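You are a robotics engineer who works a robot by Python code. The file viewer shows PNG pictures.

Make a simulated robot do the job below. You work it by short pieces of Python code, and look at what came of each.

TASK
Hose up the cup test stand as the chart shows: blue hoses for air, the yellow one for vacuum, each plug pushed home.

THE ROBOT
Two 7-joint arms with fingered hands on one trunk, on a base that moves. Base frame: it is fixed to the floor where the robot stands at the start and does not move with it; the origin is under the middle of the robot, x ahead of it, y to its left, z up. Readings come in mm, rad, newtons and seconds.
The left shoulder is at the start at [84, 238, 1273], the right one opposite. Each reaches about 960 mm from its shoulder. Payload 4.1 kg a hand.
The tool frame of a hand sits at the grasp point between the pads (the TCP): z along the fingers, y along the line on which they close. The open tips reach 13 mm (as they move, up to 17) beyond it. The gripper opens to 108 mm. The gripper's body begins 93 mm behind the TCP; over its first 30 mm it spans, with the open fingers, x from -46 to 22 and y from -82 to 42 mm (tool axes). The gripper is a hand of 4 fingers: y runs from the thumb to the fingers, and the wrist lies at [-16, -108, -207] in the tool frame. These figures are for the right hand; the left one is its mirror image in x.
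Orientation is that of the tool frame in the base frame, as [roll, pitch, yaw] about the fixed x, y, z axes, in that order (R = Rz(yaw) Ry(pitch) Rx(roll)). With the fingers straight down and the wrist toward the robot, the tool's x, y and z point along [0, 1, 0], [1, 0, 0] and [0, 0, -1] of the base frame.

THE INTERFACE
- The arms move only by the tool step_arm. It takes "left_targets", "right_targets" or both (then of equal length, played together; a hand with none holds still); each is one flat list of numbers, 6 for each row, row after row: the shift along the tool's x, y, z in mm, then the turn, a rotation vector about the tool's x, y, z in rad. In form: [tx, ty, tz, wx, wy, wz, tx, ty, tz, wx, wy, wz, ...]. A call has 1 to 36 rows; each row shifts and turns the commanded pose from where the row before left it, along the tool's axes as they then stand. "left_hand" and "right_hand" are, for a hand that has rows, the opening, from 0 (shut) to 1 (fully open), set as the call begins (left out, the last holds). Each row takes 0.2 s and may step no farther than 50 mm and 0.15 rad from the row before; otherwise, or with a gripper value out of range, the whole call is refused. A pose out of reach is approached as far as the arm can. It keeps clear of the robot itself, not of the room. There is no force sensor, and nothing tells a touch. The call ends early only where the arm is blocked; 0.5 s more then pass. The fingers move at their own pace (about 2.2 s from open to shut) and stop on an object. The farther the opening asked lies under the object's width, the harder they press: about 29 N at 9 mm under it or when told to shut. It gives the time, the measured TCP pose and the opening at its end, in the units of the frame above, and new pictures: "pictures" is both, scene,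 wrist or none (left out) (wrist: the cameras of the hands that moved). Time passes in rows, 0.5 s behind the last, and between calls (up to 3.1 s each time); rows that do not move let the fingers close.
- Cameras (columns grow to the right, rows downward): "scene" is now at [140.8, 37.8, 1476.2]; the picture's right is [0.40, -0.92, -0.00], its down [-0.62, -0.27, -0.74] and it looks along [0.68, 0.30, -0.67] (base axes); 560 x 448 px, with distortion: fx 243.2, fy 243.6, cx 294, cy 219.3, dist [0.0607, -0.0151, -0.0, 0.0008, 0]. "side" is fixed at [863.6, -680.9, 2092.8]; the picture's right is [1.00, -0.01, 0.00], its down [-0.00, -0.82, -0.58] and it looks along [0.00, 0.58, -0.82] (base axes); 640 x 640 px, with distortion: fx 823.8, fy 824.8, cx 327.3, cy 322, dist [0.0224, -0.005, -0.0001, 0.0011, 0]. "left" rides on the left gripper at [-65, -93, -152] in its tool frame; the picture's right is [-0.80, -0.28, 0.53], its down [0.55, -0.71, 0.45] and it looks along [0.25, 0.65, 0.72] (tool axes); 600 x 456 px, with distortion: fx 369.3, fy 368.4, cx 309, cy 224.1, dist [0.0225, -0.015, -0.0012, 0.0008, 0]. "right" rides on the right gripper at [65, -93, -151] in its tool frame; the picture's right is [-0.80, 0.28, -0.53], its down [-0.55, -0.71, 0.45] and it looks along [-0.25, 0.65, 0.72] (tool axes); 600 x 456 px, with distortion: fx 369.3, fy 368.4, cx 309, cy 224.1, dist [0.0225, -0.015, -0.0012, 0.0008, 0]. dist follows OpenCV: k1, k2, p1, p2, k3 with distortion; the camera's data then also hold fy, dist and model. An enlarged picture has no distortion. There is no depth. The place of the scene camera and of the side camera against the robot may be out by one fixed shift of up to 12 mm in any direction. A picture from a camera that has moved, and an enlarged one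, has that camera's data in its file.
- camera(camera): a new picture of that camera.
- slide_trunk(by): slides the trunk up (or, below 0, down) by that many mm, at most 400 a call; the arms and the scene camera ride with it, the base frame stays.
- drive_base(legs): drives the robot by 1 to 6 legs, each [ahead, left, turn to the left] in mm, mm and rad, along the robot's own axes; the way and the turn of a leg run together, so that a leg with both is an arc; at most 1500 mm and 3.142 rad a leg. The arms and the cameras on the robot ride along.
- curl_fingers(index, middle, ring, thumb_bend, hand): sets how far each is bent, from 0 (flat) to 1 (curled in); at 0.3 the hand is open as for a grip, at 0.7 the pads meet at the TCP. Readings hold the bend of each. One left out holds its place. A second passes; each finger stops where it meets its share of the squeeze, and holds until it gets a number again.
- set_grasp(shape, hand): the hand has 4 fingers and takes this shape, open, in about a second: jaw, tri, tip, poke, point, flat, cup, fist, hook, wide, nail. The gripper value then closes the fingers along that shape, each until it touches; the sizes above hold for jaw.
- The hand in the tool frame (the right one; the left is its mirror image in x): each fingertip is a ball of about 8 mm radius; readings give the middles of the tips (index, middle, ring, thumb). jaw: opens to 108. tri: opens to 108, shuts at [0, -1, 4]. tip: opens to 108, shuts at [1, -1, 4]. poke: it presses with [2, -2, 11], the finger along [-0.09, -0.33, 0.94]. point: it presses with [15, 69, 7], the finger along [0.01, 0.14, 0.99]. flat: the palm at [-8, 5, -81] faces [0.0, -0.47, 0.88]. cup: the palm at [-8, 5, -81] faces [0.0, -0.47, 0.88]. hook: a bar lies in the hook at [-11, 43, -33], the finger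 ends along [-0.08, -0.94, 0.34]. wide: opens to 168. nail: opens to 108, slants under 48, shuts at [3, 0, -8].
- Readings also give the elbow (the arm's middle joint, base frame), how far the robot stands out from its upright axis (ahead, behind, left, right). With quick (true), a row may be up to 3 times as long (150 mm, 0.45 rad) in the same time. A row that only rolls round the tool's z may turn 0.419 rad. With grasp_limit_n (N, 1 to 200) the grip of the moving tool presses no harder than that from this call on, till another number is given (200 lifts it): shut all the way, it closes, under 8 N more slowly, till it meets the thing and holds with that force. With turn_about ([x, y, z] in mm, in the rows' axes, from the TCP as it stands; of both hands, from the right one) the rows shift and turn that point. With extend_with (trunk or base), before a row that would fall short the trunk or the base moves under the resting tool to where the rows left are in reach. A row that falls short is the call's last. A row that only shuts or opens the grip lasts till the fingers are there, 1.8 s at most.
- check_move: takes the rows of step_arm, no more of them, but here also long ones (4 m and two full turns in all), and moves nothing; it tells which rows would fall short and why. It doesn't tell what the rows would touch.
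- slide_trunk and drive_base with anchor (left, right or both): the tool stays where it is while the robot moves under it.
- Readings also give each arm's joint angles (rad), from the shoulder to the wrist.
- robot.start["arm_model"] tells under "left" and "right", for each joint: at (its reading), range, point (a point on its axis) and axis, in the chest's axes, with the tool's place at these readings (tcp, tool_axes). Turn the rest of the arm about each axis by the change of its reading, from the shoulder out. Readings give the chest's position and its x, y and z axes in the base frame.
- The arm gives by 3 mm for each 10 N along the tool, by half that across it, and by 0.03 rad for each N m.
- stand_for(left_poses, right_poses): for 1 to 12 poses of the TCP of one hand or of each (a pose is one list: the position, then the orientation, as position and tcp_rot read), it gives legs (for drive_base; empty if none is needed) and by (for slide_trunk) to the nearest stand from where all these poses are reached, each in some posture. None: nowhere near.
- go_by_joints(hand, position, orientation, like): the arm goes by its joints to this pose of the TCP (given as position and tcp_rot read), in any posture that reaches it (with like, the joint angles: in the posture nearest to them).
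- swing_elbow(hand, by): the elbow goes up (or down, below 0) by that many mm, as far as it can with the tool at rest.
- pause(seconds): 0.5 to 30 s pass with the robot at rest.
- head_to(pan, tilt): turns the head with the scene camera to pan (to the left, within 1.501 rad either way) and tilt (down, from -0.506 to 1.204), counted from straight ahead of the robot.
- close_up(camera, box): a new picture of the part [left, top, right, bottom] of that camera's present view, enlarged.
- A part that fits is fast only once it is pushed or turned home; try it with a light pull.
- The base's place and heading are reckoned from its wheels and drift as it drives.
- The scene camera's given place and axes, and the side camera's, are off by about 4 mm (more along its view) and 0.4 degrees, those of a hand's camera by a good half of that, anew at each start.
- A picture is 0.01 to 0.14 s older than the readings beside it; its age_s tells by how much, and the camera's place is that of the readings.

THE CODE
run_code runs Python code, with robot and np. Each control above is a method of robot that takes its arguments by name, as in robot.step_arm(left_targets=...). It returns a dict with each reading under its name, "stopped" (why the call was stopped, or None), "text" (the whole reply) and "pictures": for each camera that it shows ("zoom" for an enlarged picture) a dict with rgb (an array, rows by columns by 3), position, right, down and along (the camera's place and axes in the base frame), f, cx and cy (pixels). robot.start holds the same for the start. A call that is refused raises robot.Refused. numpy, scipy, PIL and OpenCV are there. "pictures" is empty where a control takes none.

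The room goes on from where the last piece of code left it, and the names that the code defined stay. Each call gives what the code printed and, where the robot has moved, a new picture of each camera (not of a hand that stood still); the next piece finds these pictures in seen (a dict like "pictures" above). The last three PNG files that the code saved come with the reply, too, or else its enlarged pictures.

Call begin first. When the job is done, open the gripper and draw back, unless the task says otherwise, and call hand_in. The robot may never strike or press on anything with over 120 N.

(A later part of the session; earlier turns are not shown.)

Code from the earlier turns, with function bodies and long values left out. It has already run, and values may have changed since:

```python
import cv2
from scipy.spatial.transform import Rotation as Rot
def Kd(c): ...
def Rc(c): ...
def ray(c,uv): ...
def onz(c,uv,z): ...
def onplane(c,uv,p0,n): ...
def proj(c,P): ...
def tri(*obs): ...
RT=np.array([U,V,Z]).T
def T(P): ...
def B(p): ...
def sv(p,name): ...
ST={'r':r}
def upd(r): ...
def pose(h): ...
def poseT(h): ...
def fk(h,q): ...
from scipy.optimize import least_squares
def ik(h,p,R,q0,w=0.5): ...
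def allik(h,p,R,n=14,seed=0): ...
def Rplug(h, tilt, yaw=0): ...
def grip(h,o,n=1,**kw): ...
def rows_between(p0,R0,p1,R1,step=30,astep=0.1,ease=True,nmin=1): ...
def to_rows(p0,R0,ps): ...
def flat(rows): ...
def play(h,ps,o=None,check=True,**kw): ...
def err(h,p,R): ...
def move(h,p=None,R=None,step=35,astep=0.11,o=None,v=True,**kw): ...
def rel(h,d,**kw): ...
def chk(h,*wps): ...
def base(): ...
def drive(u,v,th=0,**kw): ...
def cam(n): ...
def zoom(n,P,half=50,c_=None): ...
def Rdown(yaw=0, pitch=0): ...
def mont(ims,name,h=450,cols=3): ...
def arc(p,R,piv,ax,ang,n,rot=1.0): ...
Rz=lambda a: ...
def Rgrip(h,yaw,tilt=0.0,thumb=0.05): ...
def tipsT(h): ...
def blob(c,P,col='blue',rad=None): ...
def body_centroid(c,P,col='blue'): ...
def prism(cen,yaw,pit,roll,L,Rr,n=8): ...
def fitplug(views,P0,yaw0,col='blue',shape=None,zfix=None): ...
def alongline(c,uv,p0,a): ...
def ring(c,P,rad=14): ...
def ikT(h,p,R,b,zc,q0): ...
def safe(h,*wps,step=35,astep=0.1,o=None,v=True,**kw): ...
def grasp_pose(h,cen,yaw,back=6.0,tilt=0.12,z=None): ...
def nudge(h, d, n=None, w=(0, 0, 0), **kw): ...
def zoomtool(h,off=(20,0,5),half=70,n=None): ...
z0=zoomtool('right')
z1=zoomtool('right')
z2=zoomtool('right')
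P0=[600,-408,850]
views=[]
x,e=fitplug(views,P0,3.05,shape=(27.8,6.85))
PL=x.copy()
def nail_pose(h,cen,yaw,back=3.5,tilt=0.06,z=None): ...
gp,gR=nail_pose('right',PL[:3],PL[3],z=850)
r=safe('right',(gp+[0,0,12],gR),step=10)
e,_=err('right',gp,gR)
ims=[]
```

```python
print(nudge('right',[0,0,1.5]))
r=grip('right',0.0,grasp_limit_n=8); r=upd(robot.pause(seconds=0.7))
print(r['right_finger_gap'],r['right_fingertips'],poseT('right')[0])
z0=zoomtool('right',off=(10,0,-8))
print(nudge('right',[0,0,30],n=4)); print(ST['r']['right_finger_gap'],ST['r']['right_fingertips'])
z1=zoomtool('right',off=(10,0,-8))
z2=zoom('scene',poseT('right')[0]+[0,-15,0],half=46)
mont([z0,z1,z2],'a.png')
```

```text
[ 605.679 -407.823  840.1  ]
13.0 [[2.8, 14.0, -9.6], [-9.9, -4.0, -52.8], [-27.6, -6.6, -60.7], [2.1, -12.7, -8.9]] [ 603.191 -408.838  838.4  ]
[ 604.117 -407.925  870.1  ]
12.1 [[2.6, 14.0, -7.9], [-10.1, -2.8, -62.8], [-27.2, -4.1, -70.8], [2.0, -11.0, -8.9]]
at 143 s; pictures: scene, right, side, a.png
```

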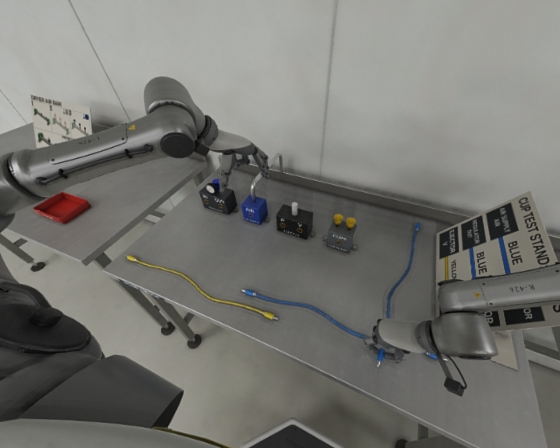

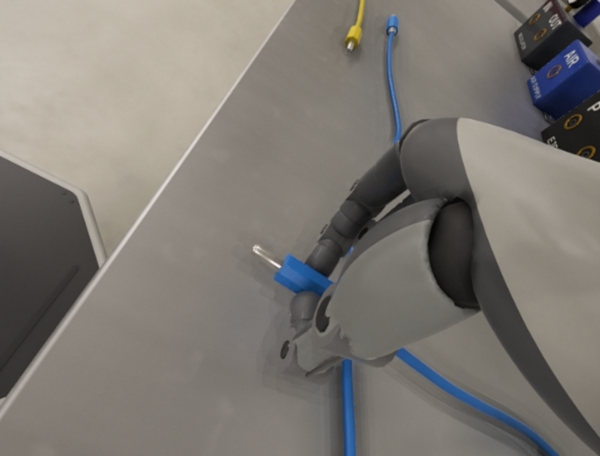

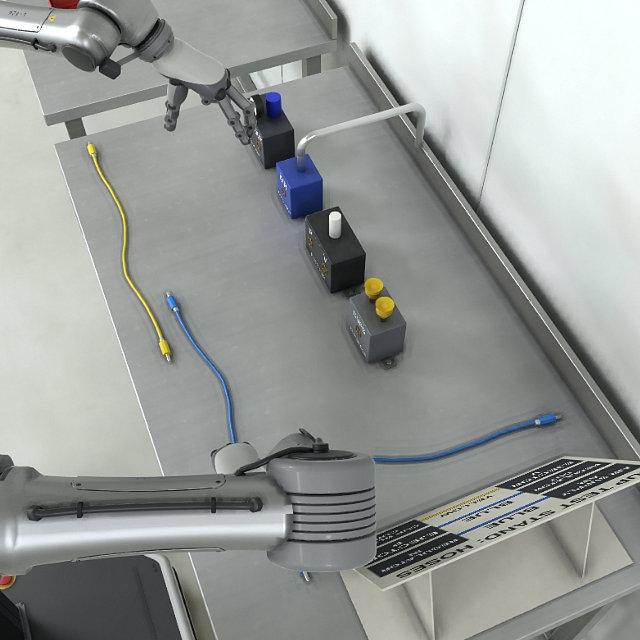

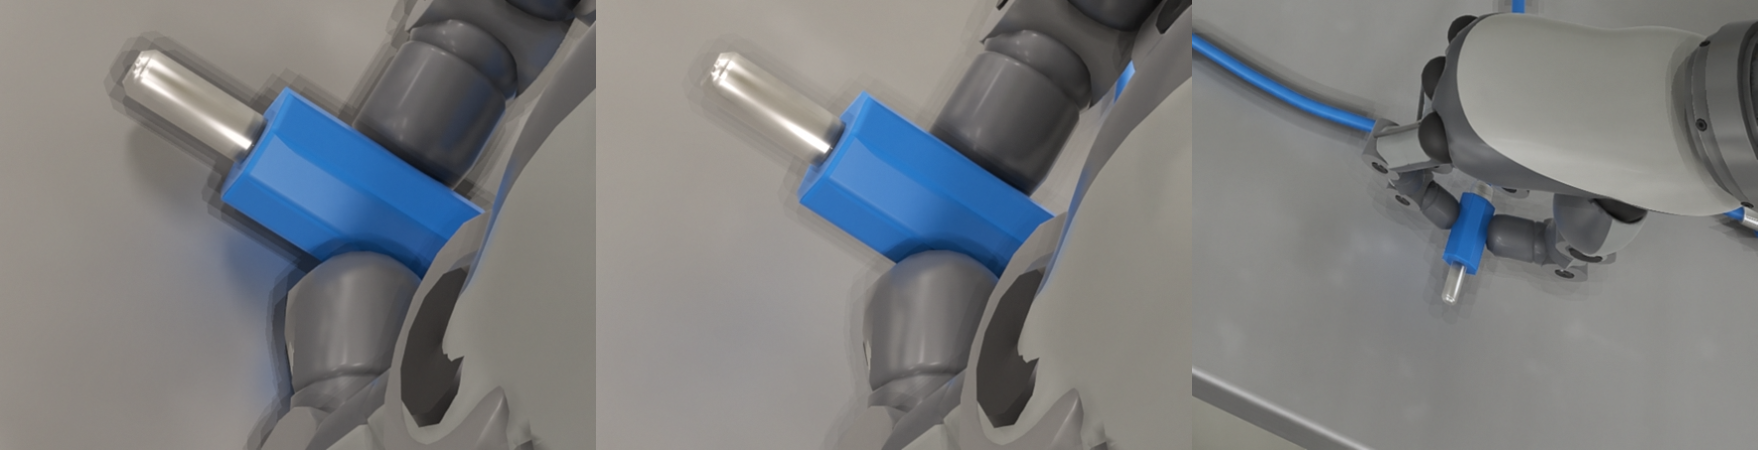

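```python
r=safe('right',(poseT('right')[0]+[30,0,90],poseT('right')[1]),step=12)
z1=zoomtool('right',off=(10,0,-8)); print(r['right_finger_gap'],r['right_fingertips'])
r=safe('right',(poseT('right')[0]+[50,20,90],Rgrip('right',2.7,0.06,0)),step=15,astep=0.06)
z2=zoomtool('right',off=(10,0,-8)); print(r['right_finger_gap'],r['right_fingertips'])
mont([z1,z2,zoom('scene',[850,-420,930],half=110)],'a.png')
```

```text
right at [ 634.1 -408.   959.9] err [-0.   0.   0.2] [0. 0. 0.] q [ 1.71  0.65 -2.35  1.84 -2.31 -0.15 -2.45] elb [ 648. -650. 1476.] gap 11.7
11.7 [[2.1, 13.9, -7.8], [-9.8, -2.2, -63.7], [-27.2, -4.1, -70.8], [2.0, -12.0, -8.6]]
right at [ 683.5 -390.3 1050.5] err [ 0.7  2.3 -0.6] [0.001 0.005 0.007] q [ 1.83  0.8  -2.22  1.93 -2.1   0.08 -2.31] elb [ 621. -686. 1532.] gap 11.4
11.4 [[2.1, 13.9, -7.8], [-9.8, -2.2, -63.7], [-27.2, -4.1, -70.8], [2.0, -12.0, -8.6]]
at 147 s; pictures: scene, right, side, a.png
```

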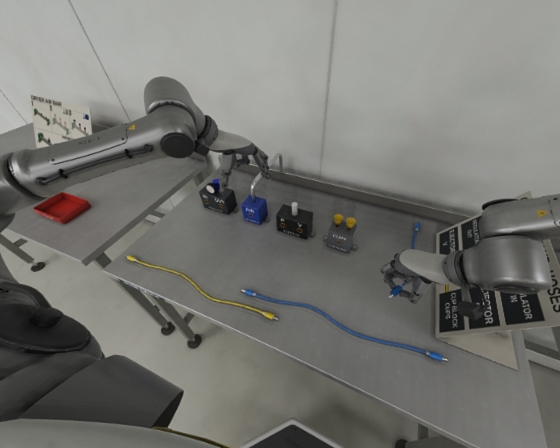

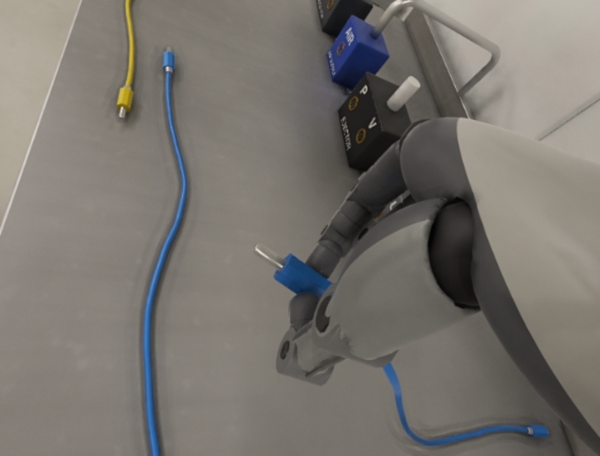

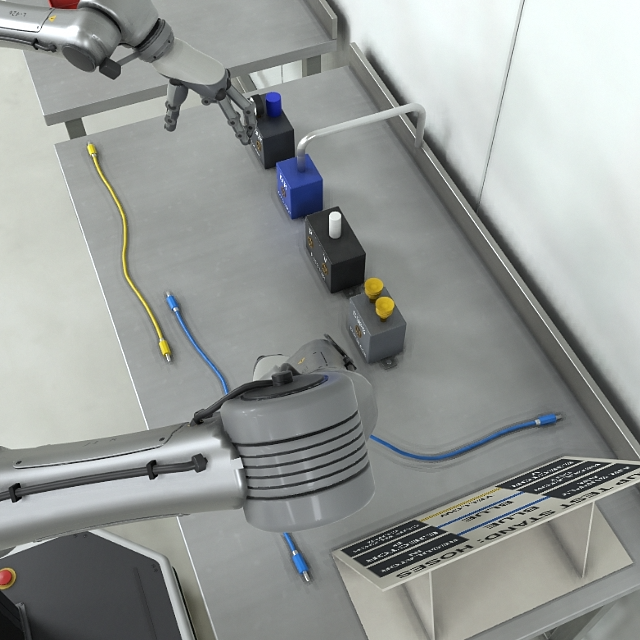

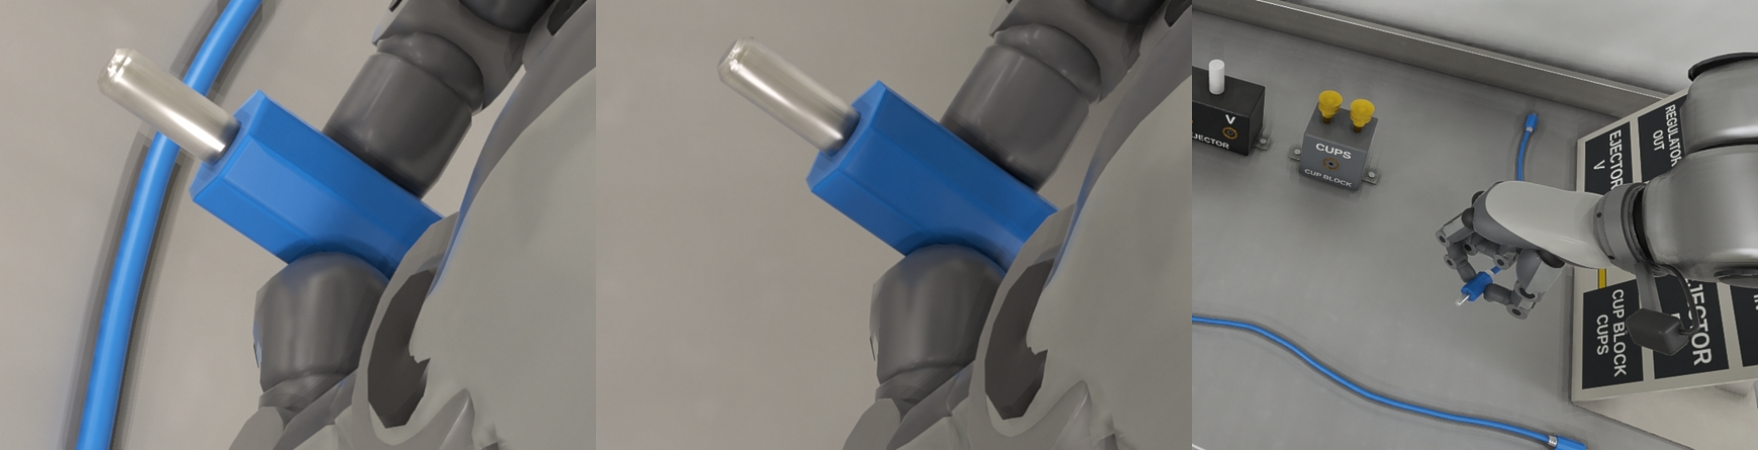

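```python
r=safe('right',([690,-370,1180],Rgrip('right',2.3,0.3,0)),([670,-320,1320],Rgrip('right',1.9,0.5,0)),step=20,astep=0.06)
if r: print(r['right_finger_gap'],r['right_fingertips'])
```

```text
right at [ 667.8 -319.3 1318.1] err [ 2.2 -0.7  1.9] [ 0.001  0.001 -0.008] q [ 2.64  0.79 -2.49  2.13 -1.85 -0.06 -1.19] elb [ 462. -618. 1751.] gap 11.3
11.3 [[2.1, 13.9, -7.8], [-9.8, -2.2, -63.7], [-27.2, -4.1, -70.8], [2.0, -12.0, -8.6]]
at 153 s; pictures: scene, right, side
```

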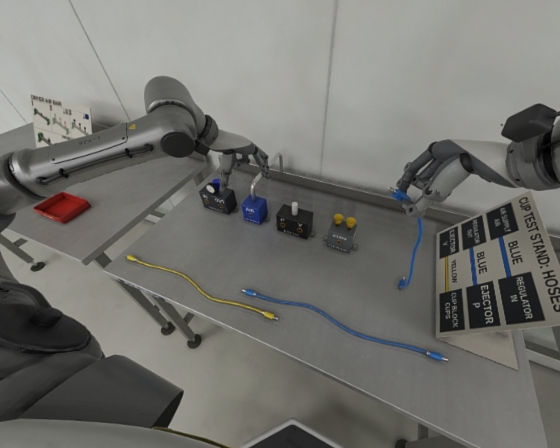

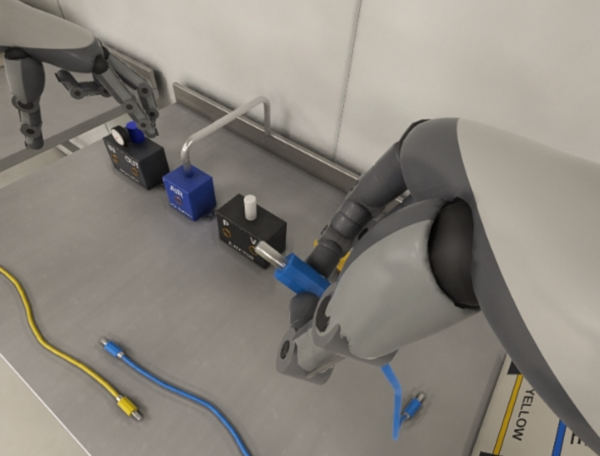

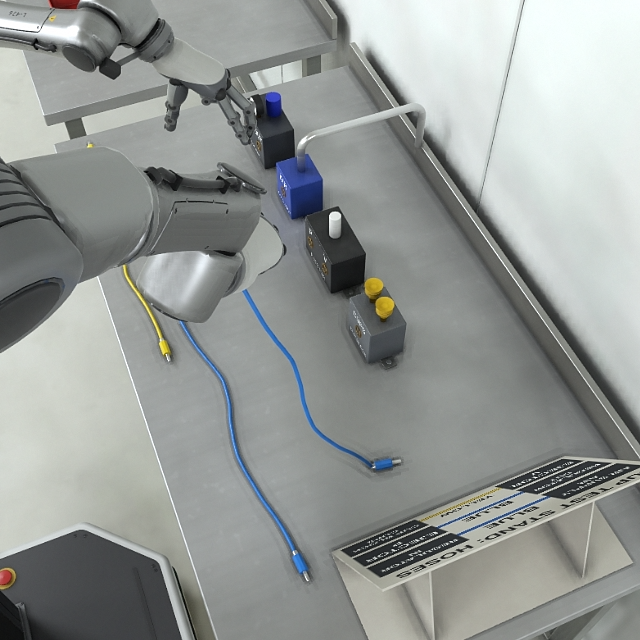

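```python
r=safe('right',([760,-270,1240],Rgrip('right',1.4,0.35,0)),step=20,astep=0.06)
r=upd(robot.swing_elbow(hand='right',by=-250)); print(r['right_joint angles'],T(r['right_elbow']))
r=drive(200,-60,0)
print(poseT('right')[0],r['right_finger_gap'])
```

```text
right at [ 762.1 -269.8 1239.5] err [-2.1 -0.2  0.5] [-0.006 -0.005  0.006] q [ 2.35  0.55 -2.17  1.89 -1.84  0.61 -0.82] elb [ 554. -541. 1683.] gap 10.6
[1.513, 0.691, -1.141, 1.929, -2.159, 1.466, -1.293] [ 645.409 -671.967 1439.   ]
base [199.687 -59.656   0.007] out [639.0, 289.0, 686.0, 409.0]
[ 772.093   -0.916 1241.9  ] 11.1
at 161 s; pictures: scene, right, left, side
```

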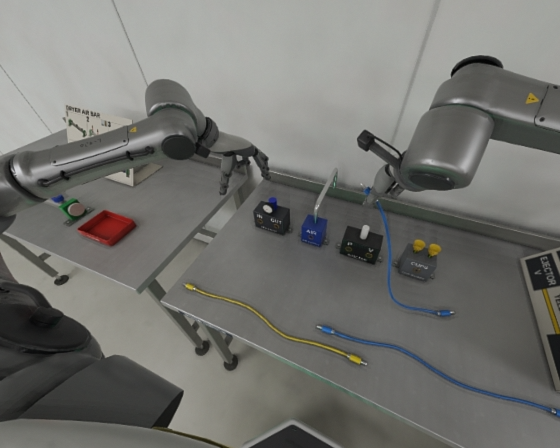

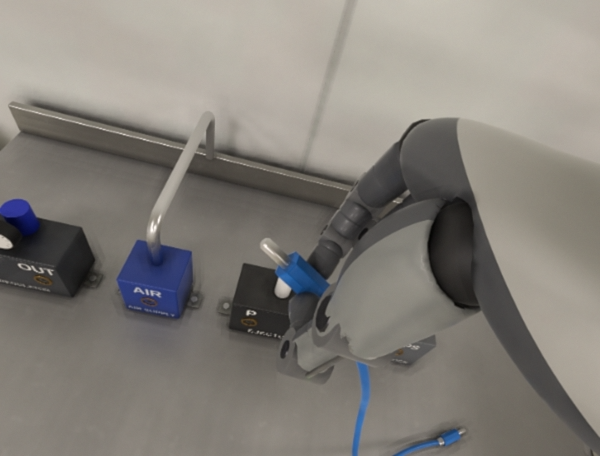

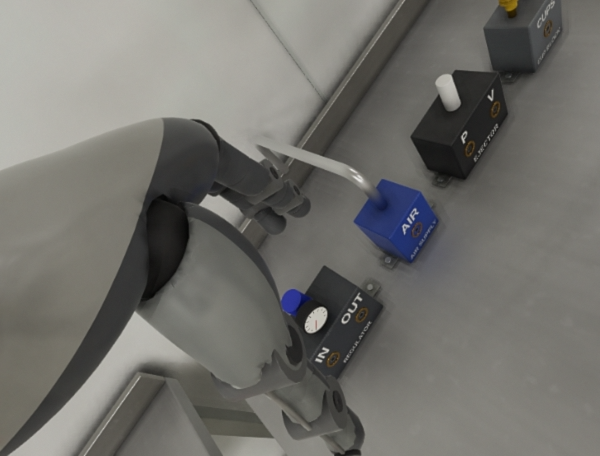

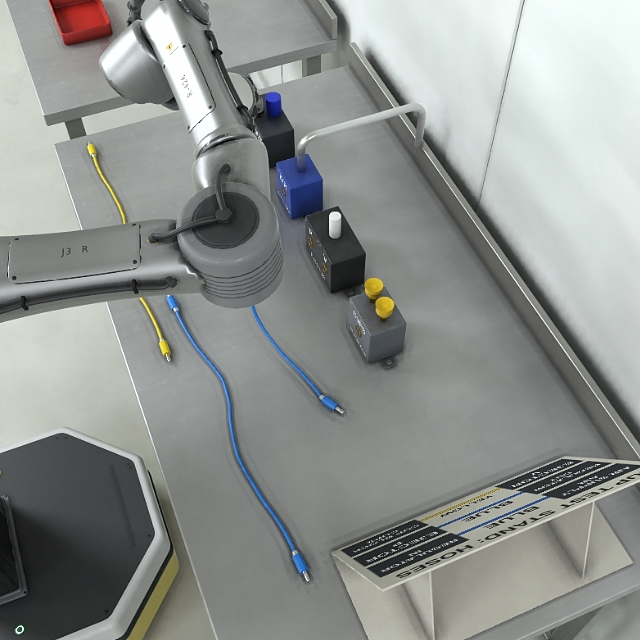

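```python
r=safe('right',([780,60,1020],Rgrip('right',1.4,0.2,0)),step=20,astep=0.06)
r=drive(200,180,0)
print(poseT('right')[0],r['right_finger_gap'])
r=safe('right',([780,300,930],Rgrip('right',1.1,0.1,0)),step=15,astep=0.06)
r=upd(robot.head_to(pan=0.1,tilt=0.85))
```

```text
right at [ 779.4   59.  1020.5] err [ 0.6  1.  -0.5] [-0.004 -0.001  0.003] q [ 1.32  0.35 -1.41  1.61 -2.49  1.38 -1.25] elb [ 666. -302. 1319.] gap 10.9
base [202.793 186.912   0.002] out [639.0, 289.0, 686.0, 320.0]
[ 779.313  302.393 1021.7  ] 11.6
right at [781.9 300.  929.9] err [-1.9 -0.   0.1] [-0.007  0.002 -0.002] q [ 1.23  0.15 -1.47  1.31 -2.54  1.49 -1.09] elb [ 646.    4. 1266.] gap 11.5
at 171 s; pictures: scene, right, left, side
```

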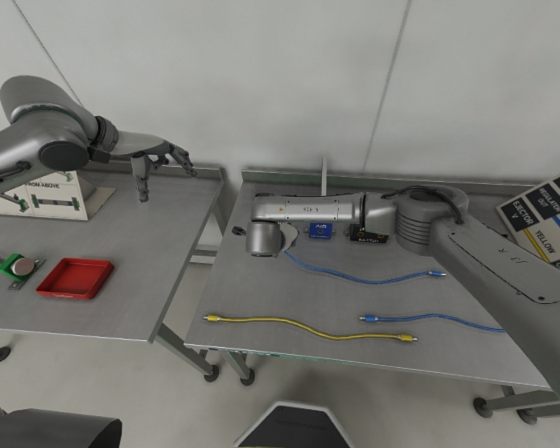

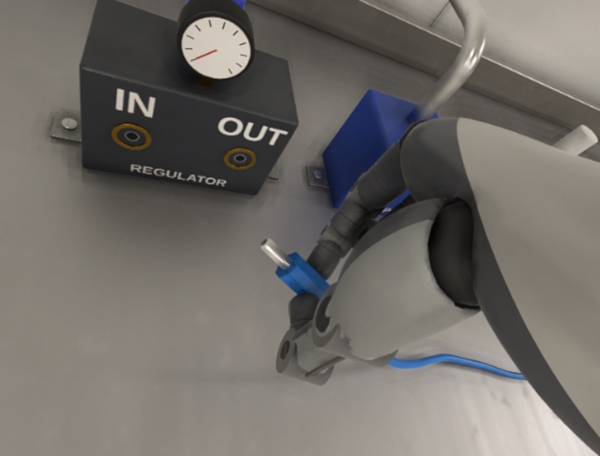

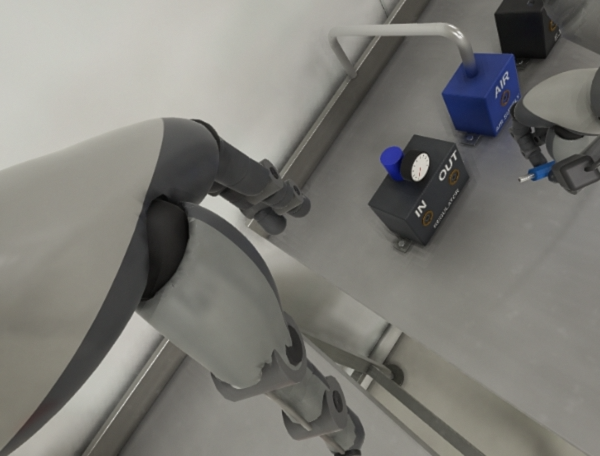

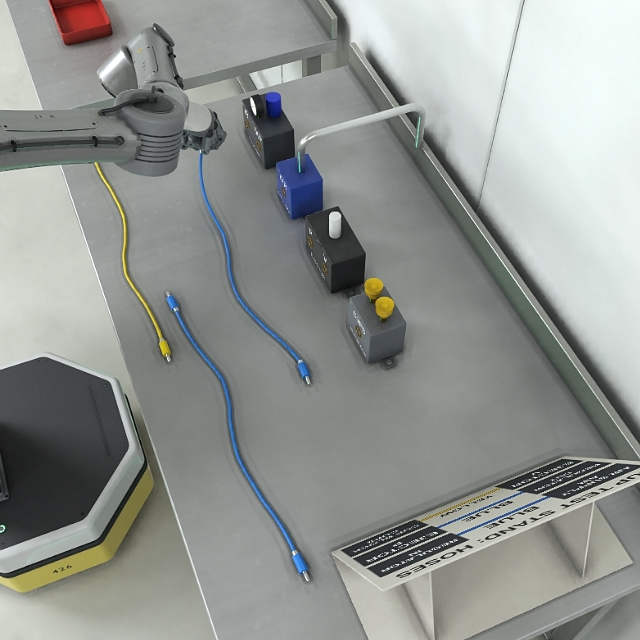

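```python
r=drive(200,260,0)
r=drive(200,560,0,anchor='right')
print(poseT('right')[0],r['right_joint angles'],T(r['right_elbow']),r['right_finger_gap'],poseT('left')[0])
r=upd(robot.head_to(pan=-0.35,tilt=0.85))
chk('right',([800,370,880],Rgrip('right',0.5,0.1,0)),([800,370,842],Rgrip('right',0.5,0.1,0)),([850,370,880],Rgrip('right',0,0.1,0)),([895,370,880],Rgrip('right',0,0.1,0)))
```

```text
base [198.847 256.479   0.008] out [639.0, 289.0, 688.0, 304.0]
base [195.163 568.169   0.012] out [639.0, 289.0, 684.0, 524.0]
[778.431 384.666 930.2  ] [1.154, 0.866, -1.606, 1.833, -2.592, 1.255, -1.08] [ 605.831  128.434 1323.9  ] 11.6 [ 753.156  936.819 1200.6  ]
every row is in reach
right fingertips at the last pose, as now bent (base frame): [[689.0, 677.0, 889.0], [667.0, 685.0, 943.0], [650.0, 680.0, 948.0], [679.0, 701.0, 890.0]]
at 181 s; pictures: scene, right, left, side
```

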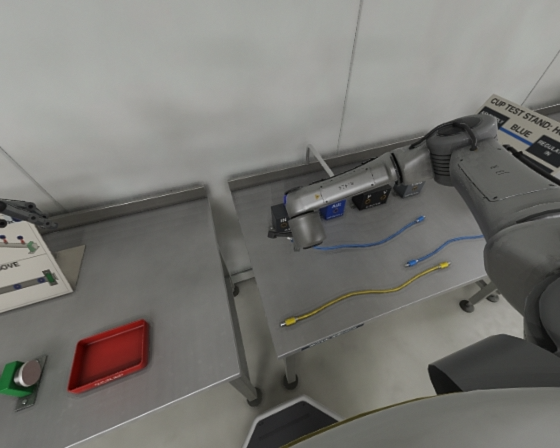

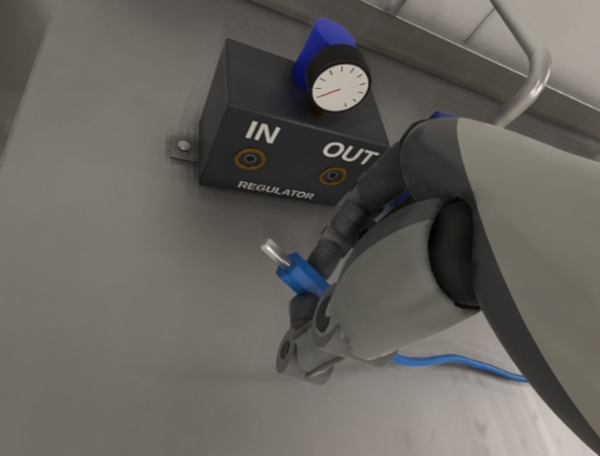

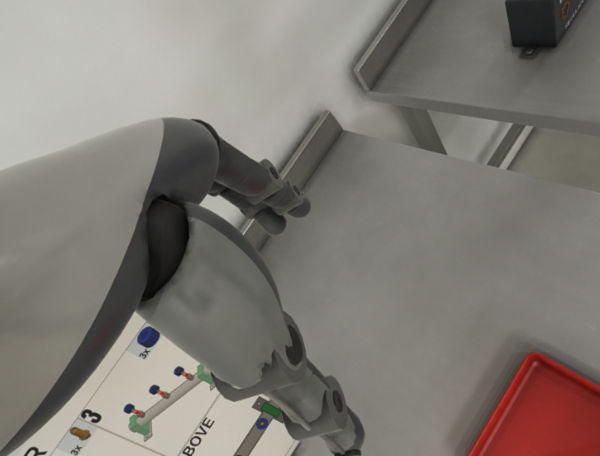

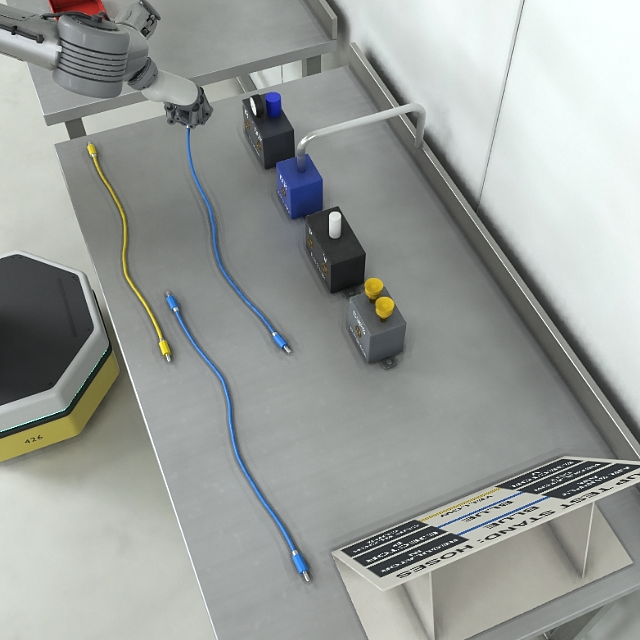

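```python
CAMOFF={'left':np.array([-65,-93,-152.]),'right':np.array([65,-93,-151.])}
def camR_tool(h):
    c=cam(h); p,R=pose(h); return R.T@Rc(c)
CRT={h:camR_tool(h) for h in ['left','right']}
def look_pose(h,cpos,target,px=None,roll=0.0):
    px=px or ((440,250) if h=='left' else (170,250))
    d=CRT[h]@np.array([(px[0]-309)/369,(px[1]-224)/369,1]); d/=np.linalg.norm(d)
    t=np.array(target,float)-np.array(cpos,float); t/=np.linalg.norm(t)
    f=lambda a: Rdown(a[0],a[1])@Rot.from_rotvec([0,roll,0]).as_matrix()
    s=least_squares(lambda a:f(a)@d-t,[np.arctan2(t[1],t[0]),0.4])
    R=f(s.x); return np.array(cpos,float)-R@CAMOFF[h],R,s.x
lp,lR,a_=look_pose('left',[790,720,985],[880,370,885]); print(lp,a_,lp+lR@[16,-108,-207])
r=safe('left',([800,720,1100],Rdown(-0.6,0.3)),(lp,lR),o=0.3)
IN=np.array([909,370,887.5]); OUT=np.array([909,300,887.5])
vL=zoom('left',IN+[0,-30,0],half=60); vR=zoom('right',IN+[0,-30,0],half=80)
mont([vL,vR],'a.png')
```

```text
[895.538 566.799 947.997] [-1.324  0.813] [ 856.304  788.48  1011.931]
left at [893.4 566.6 946.4] err [2.1 0.2 1.6] [ 0.002 -0.003  0.002] q [ 0.7   0.33 -0.53  0.99  2.13 -0.93 -1.6 ] elb [ 549.  891. 1132.] gap 33.5
at 186 s; pictures: scene, left, side, a.png
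```

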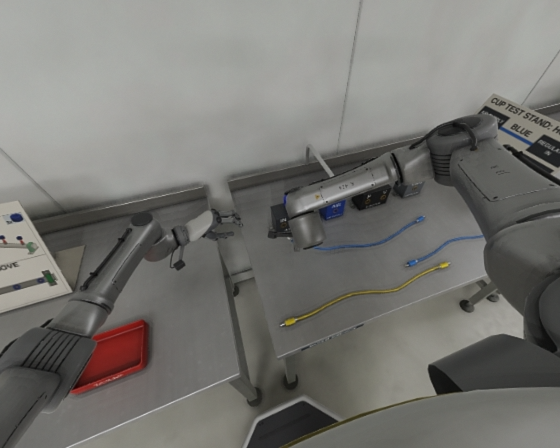

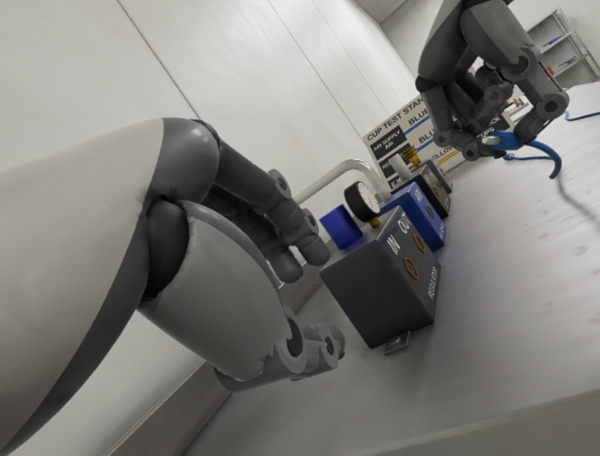

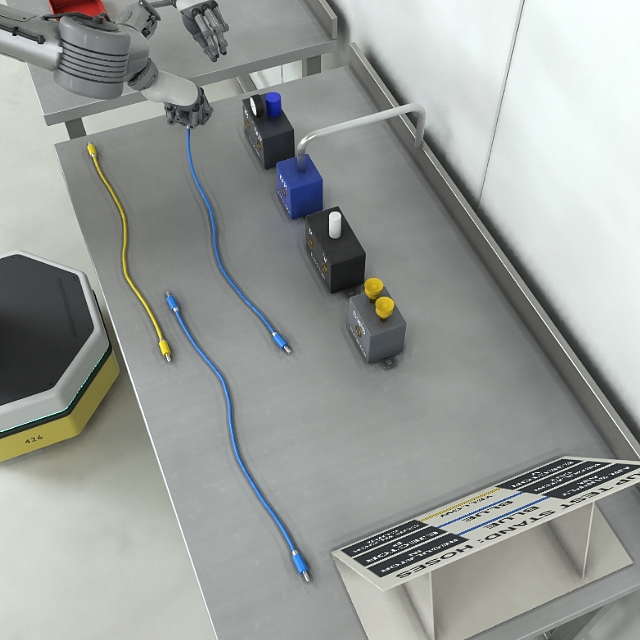

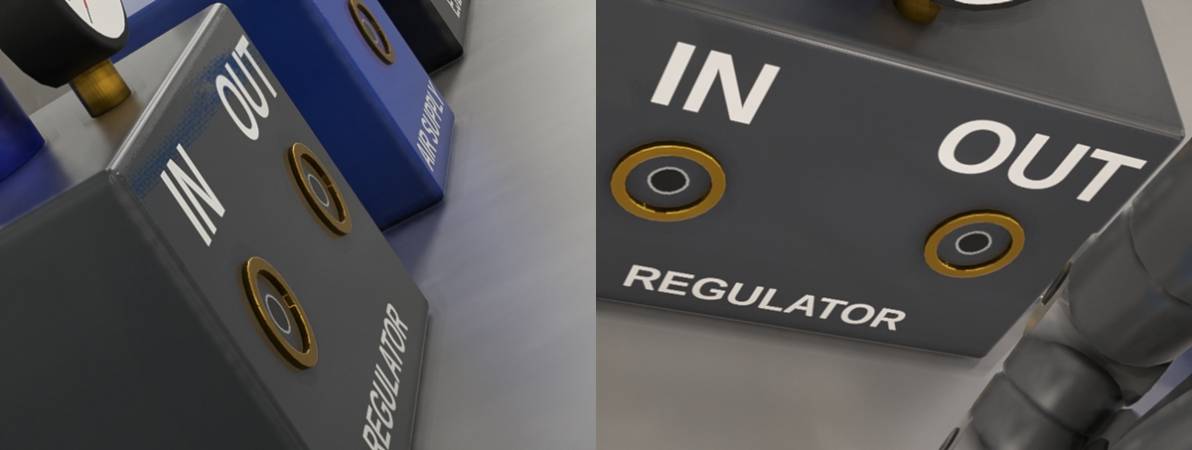

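```python
k=vL['rgb'].shape[0]/450
for n,a,b in [('IN',(278,314),(72,180)),('OUT',(320,189),(377,243))]:
    P,e=tri((vL,np.array(a)*k),(vR,np.array(b)*k)); print(n,T(P),e)
    if n=='IN': IN=T(P)
    else: OUT=T(P)
for P in (IN,OUT): 
    Q,e=tri((vL,ring(vL,P)[0]),(vR,ring(vR,P)[0])); print(T(Q),e)
r=safe('right',([800,365,870],Rgrip('right',0.5,0.06,0)),step=12,astep=0.05)
z0=zoom('left',poseT('right')[0]+[10,0,8],half=60)
r=safe('right',([800,365,845],Rgrip('right',0.5,0.06,0)),step=6)
z1=zoom('left',poseT('right')[0]+[10,0,8],half=60)
mont([z0,z1],'a.png')
```

```text
IN [905.971 393.641 889.197] [0.4, 0.4]
OUT [906.818 321.494 889.113] [0.3, 0.3]
[905.838 393.729 889.193] [0.4, 0.4]
[907.405 320.98  888.702] [0.3, 0.3]
right at [799.7 367.8 870.9] err [ 0.3 -2.8 -0.9] [ 0.003 -0.005 -0.001] q [ 1.05  0.65 -1.51  1.46 -2.46  1.51 -0.81] elb [ 616.  190. 1257.] gap 11.5
right at [801.6 365.  843.7] err [-1.6 -0.   1.3] [-0.002  0.007 -0.001] q [ 1.02  0.62 -1.52  1.4  -2.49  1.46 -0.8 ] elb [ 610.  194. 1245.] gap 11.8
at 192 s; pictures: scene, right, side, a.png
```

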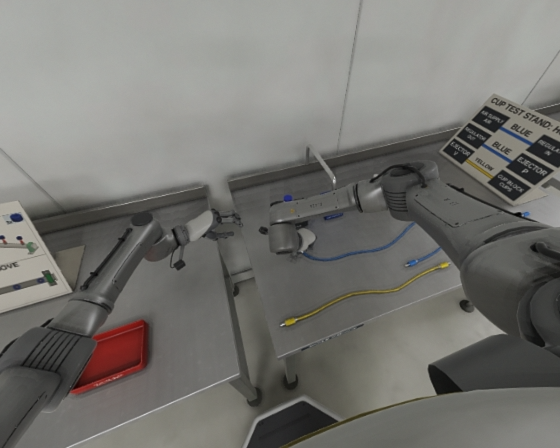

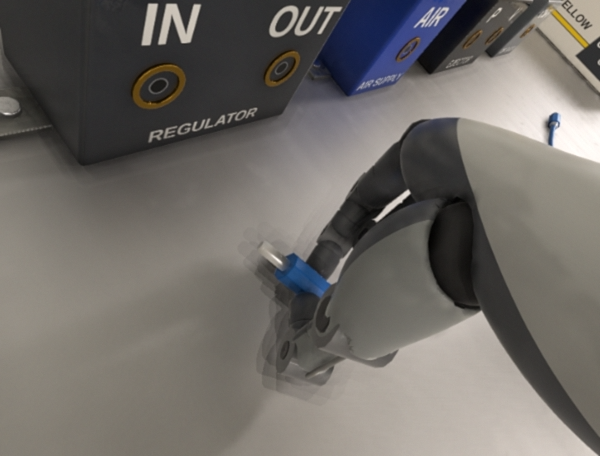

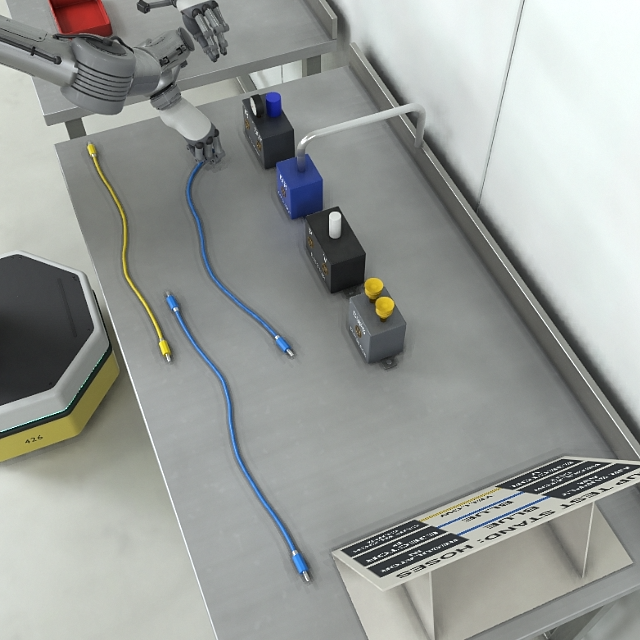

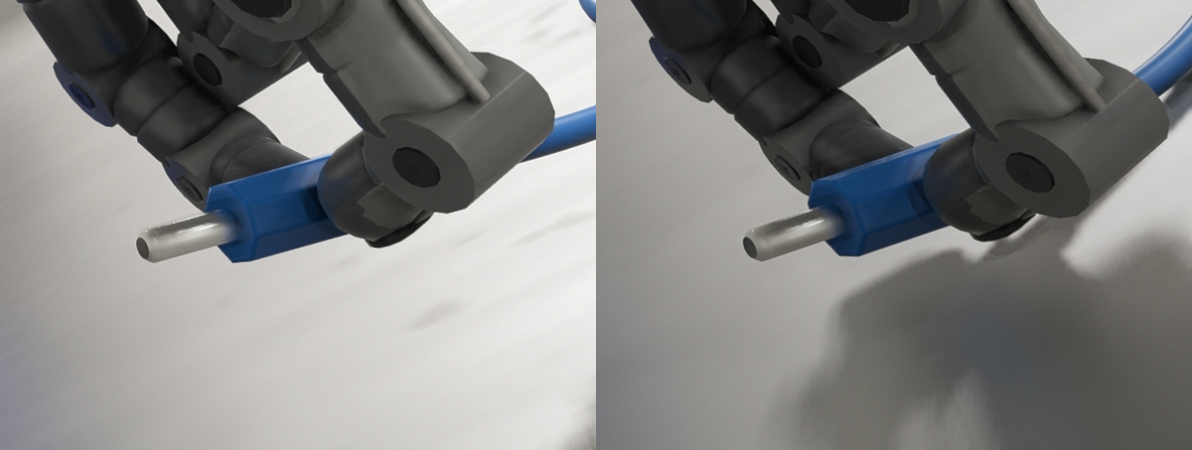

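```python
print(nudge('right',[0,0,-1.5]))
r=grip('right',0.3,grasp_limit_n=8)
print(nudge('right',[-12,0,45]))
P0=np.array([803,366,848.]); v1=zoom('right',P0,half=80); v2=zoom('left',P0,half=50)
x,e=fitplug([v1,v2],P0,0.5,shape=(27.8,6.85)); print(x,e)
def upright(c,P,size=600):
    uv=proj(c,np.array([B(P),B(np.array(P)+[0,0,10])])); d=uv[1]-uv[0]; ang=np.degrees(np.arctan2(d[0],-d[1]))
    M=cv2.getRotationMatrix2D((float(uv[0,0]),float(uv[0,1])),float(ang),1.0); M[:,2]+=np.array([size/2,size*0.38])-uv[0]
    return cv2.warpAffine(np.ascontiguousarray(c['rgb']),M,(size,int(size*0.76)))
mont([v1,upright(v2,P0)],'a.png')
```

```text
[800.584 365.371 843.4  ]
[788.792 365.448 888.   ]
[806.136 372.763 848.693   0.97    0.036   0.793  28.      8.   ] 0.43852758795356783
at 196 s; pictures: scene, right, side, a.png
```

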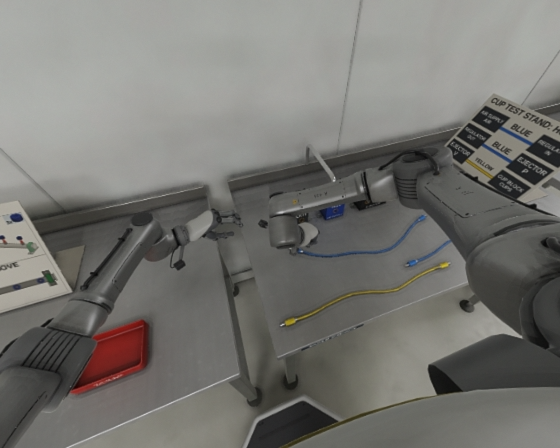

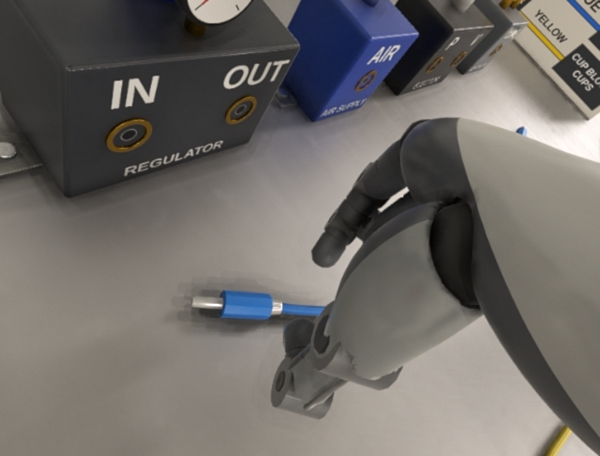

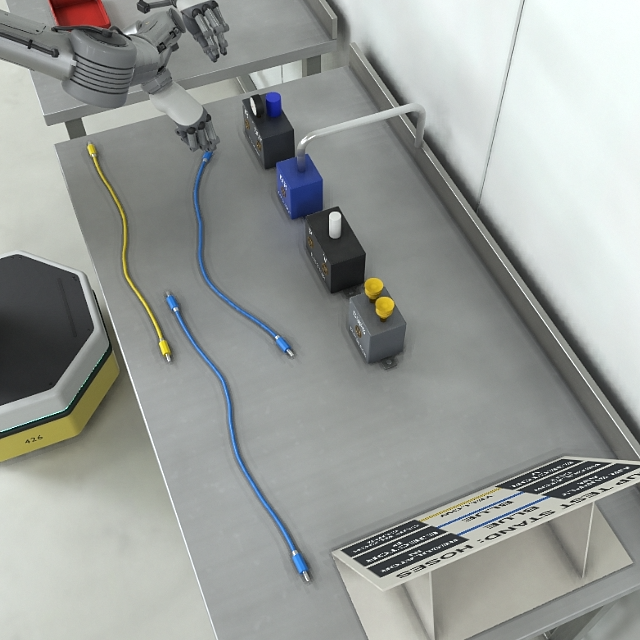

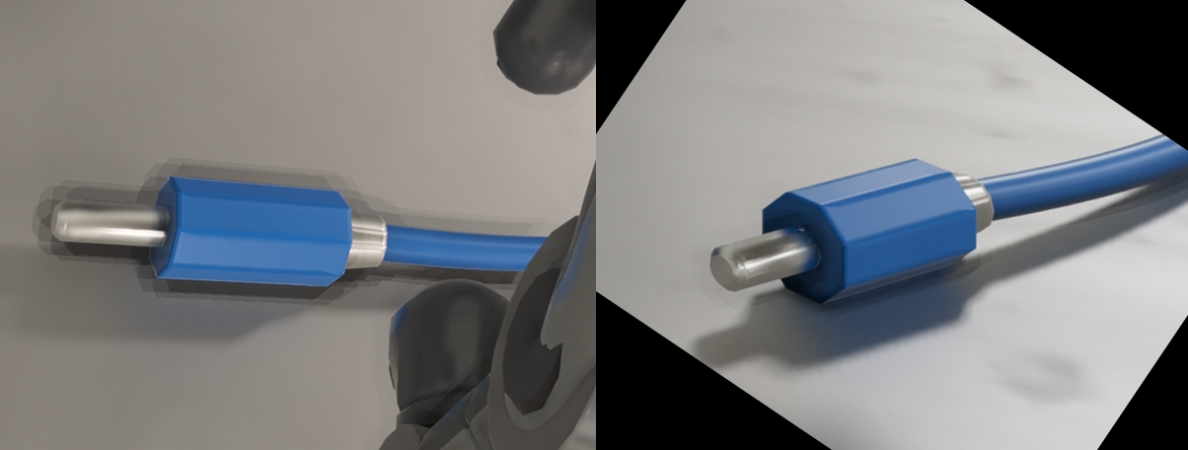

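```python
def pick(h,cen,yaw,back=4.5,tilt=0.1,zt=841.3,force=12,lift=20,hi=35):
    gp,gR=nail_pose(h,cen,yaw,back=back,tilt=tilt,z=zt)
    r=safe(h,(gp+[0,0,hi],gR),o=0.3,step=25,astep=0.08,v=False)
    if r is None: return None
    r=safe(h,(gp+[0,0,14],gR),step=10,v=False)
    e1,a1=err(h,gp+[0,0,14],gR)
    nudge(h,np.array([0,0,-8])+0.5*e1,w=0.5*a1)
    e2,_=err(h,gp+[0,0,6],gR)
    p=nudge(h,np.array([0,0,-7.5])+0.5*e2,n=3)
    print('down',p,'target',gp)
    r=grip(h,0.0,grasp_limit_n=force); r=upd(robot.pause(seconds=0.6))
    print('gap',r[h+'_finger_gap'],np.array(r[h+'_fingertips'])[[0,3]].ravel(),poseT(h)[0])
    if lift: nudge(h,[0,0,lift],n=4); print('lifted gap',ST['r'][h+'_finger_gap'],np.array(ST['r'][h+'_fingertips'])[[0,3]].ravel(),poseT(h)[0])
    return ST['r']
PL=x.copy()
r=pick('right',PL[:3],PL[3],force=12)
p,R=poseT('right'); Pp=p+R@[12,0,-8]
v1=zoom('right',Pp,half=70); v2=zoom('left',Pp,half=50)
mont([v1,upright(v2,Pp)],'a.png')
```

```text
down [803.828 367.153 841.7  ] target [803.911 367.75  841.3  ]
gap 10.3 [  3.1  12.4  -8.1   2.6 -12.1  -9.3] [803.615 367.677 839.9  ]
lifted gap 10.4 [  3.1  12.4  -8.1   2.6 -12.1  -9.3] [803.982 369.584 860.4  ]
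at 205 s; pictures: scene, right, side, a.png
```

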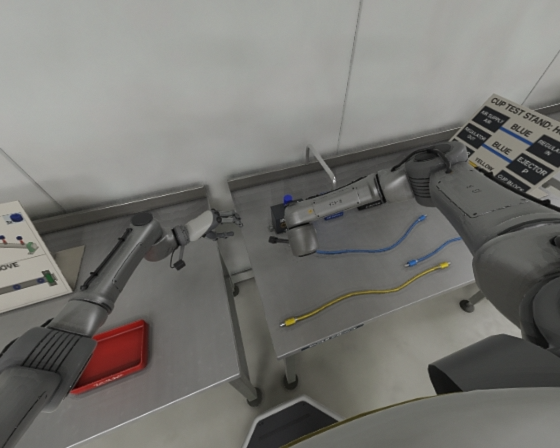

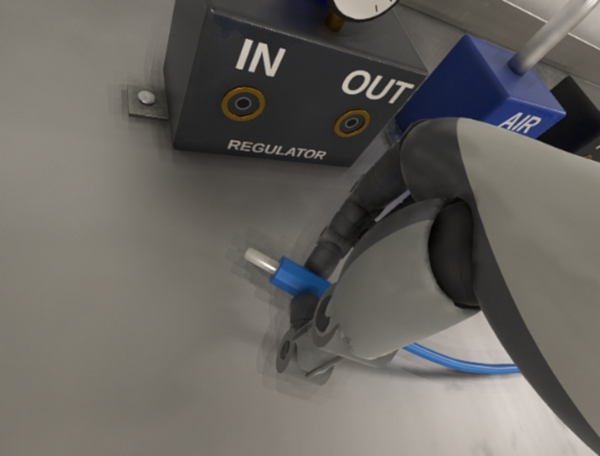

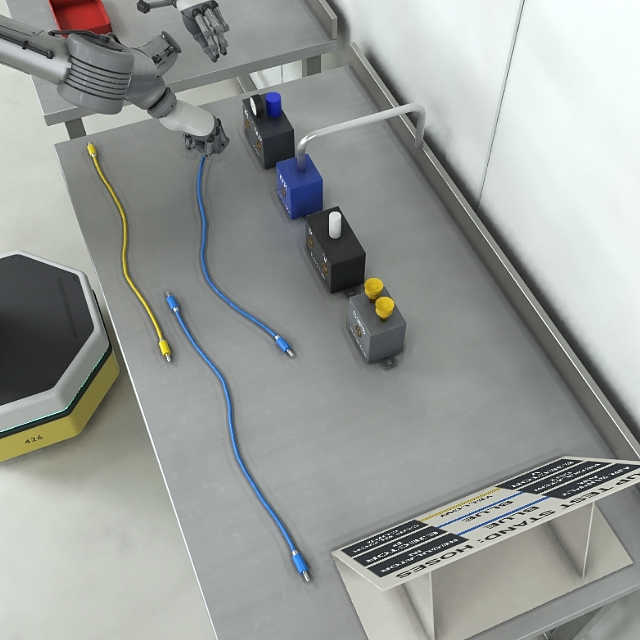

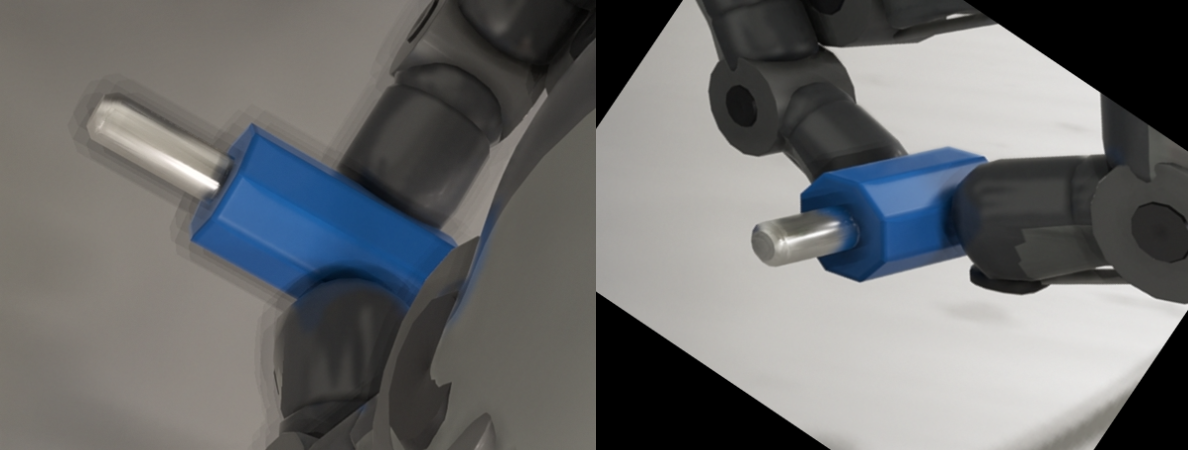

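```python
LB,RB=27.8,6.85
def plug_pts(x):
    R=Rot.from_euler('xyz',[x[5],-x[4],x[3]]).as_matrix(); a=R[:,0]
    t=np.arange(16)*np.pi/8; circ=np.c_[np.zeros(16),np.cos(t),np.sin(t)]
    pin=np.vstack([circ*3.25+[LB/2,0,0],circ*3.25+[LB/2+15,0,0],circ*2.3+[LB/2+16.1,0,0]])@R.T+x[:3]
    return prism(x[:3],x[3],x[4],x[5],LB,RB),pin,x[:3]+a*(LB/2+16.1),a
def sdist(hull,pts):
    h=hull; e=np.roll(h,-1,0)-h; n=np.c_[e[:,1],-e[:,0]]; n/=np.linalg.norm(n,axis=1)[:,None]+1e-9
    if ((h.mean(0)-h)*n).sum(1).mean()>0: n=-n
    return (np.einsum('pkd,kd->pk',pts[:,None,:]-h[None],n)).max(1)
def hull2(uv):
    idx=cv2.convexHull(uv.astype(np.float32),returnPoints=False)[:,0]; return uv[idx]
def colmask(c,col):
    hsv=cv2.cvtColor(cv2.GaussianBlur(c['rgb'].astype(np.uint8),(3,3),0),cv2.COLOR_RGB2HSV); H,S,Vv=hsv[...,0],hsv[...,1],hsv[...,2]
    if col=='blue': m=(H>98)&(H<112)&(S>140)&(Vv>25)
    else: m=(H>21)&(H<34)&(S>165)&(Vv>40)
    return cv2.morphologyEx(m.astype(np.uint8),cv2.MORPH_OPEN,np.ones((3,3),np.uint8))
def edgepts(c,x,col):
    m=colmask(c,col); s=c['f']/np.linalg.norm(B(x[:3])-c['position'])
    body=plug_pts(x)[0]; roi=np.zeros_like(m); cv2.fillConvexPoly(roi,hull2(proj(c,body@RT.T)).astype(np.int32),1)
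    n,lab,st,ce=cv2.connectedComponentsWithStats(m)
    ov=[(roi[lab==i]).sum() for i in range(1,n)]; i=1+int(np.argmax(ov))
    cs_,_=cv2.findContours((lab==i).astype(np.uint8),cv2.RETR_EXTERNAL,cv2.CHAIN_APPROX_NONE)
    pts=max(cs_,key=len)[:,0].astype(float); return pts[::max(1,len(pts)//250)]
def fit_held(views,x0,col='blue',tips=None,show=None):
    E=[edgepts(c_,x0,col) for c_ in views]; best=None
    def res(z):
        x=z[:6]; body,pin,tip,a=plug_pts(x); out=[]
        for j,(c_,pts) in enumerate(zip(views,E)):
            s=np.linalg.norm(B(x[:3])-c_['position'])/c_['f']
            off=z[6:8]/s if j==0 else 0
            d=(sdist(hull2(proj(c_,body@RT.T)+off),pts)+0.5)*s
            out.append(np.where(d>0,d*2,d))
            if tips and tips[j] is not None: out.append(np.repeat((proj(c_,B(tip))[0]+off-tips[j])*s,30))
        out.append(z[6:8]*0.3)
        return np.concatenate(out)
    for roll in (0,0.26,-0.26):
        z=np.r_[x0[:5],roll,0,0]
        for fs in (1.5,0.5,0.2):
            s=least_squares(res,z,loss='cauchy',f_scale=fs,x_scale=[1,1,1,.05,.05,.1,1,1],max_nfev=40); z=s.x
        if best is None or s.cost<best.cost: best=s
    z=best.x; x=z[:6]; body,pin,tip,a=plug_pts(x); ims=[]
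    for j,c_ in enumerate(views):
        im=np.ascontiguousarray(c_['rgb']).copy(); s=np.linalg.norm(B(x[:3])-c_['position'])/c_['f']; off=z[6:8]/s if j==0 else 0
        for pts,colr in ((body,(255,0,0)),(pin,(0,255,0))):
            cv2.polylines(im,[(hull2(proj(c_,pts@RT.T)+off)*16).astype(np.int32)],True,colr,1,cv2.LINE_AA,4)
        cv2.drawMarker(im,tuple(int(round(q)) for q in proj(c_,B(tip))[0]+off),(255,0,255),cv2.MARKER_CROSS,8,1)
        ims.append(im)
    if show: mont(ims,show,h=ims[0].shape[0])
    print('fit cen',x[:3].round(1),'yaw %.3f pitch %.3f roll %.2f'%tuple(x[3:6]),'tip',tip.round(1),'off',z[6:8].round(1),'inl %.2f'%np.mean(np.abs(best.fun)<0.35))
    return x,tip
def guess(h,back=4.5):
    p,R=poseT(h); sg=1 if h=='right' else -1
    a=R@[sg*np.cos(0.08),0,np.sin(0.08)]; cen=p+R@[sg*2,0,-8.5]+a*back
    return np.r_[cen,np.arctan2(a[1],a[0]),np.arcsin(a[2]),0]
r=safe('right',([830,385,881],Rgrip('right',0.4,0.1,0)),([851,393.6,881],Rgrip('right',0,0.1,0)),step=12,astep=0.06)
g_=guess('right'); Pp=g_[:3]+[15,0,0]
v1=zoom('right',Pp,half=70); v2=zoom('left',Pp,half=50)
x,tip=fit_held([v1,v2],g_,show='a.png')
```

```text
right at [850.  393.4 880.1] err [1.  0.2 0.9] [-0.003 -0.002 -0.002] q [ 1.07  0.44 -1.35  1.04 -2.35  1.66 -0.63] elb [ 631.  266. 1239.] gap 11.2
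fit cen [860.3 386.1 889.5] yaw 0.029 pitch -0.030 roll 0.29 tip [890.3 386.9 888.7] off [-3.   6.5] inl 0.52
at 209 s; pictures: scene, right, side, a.png
```

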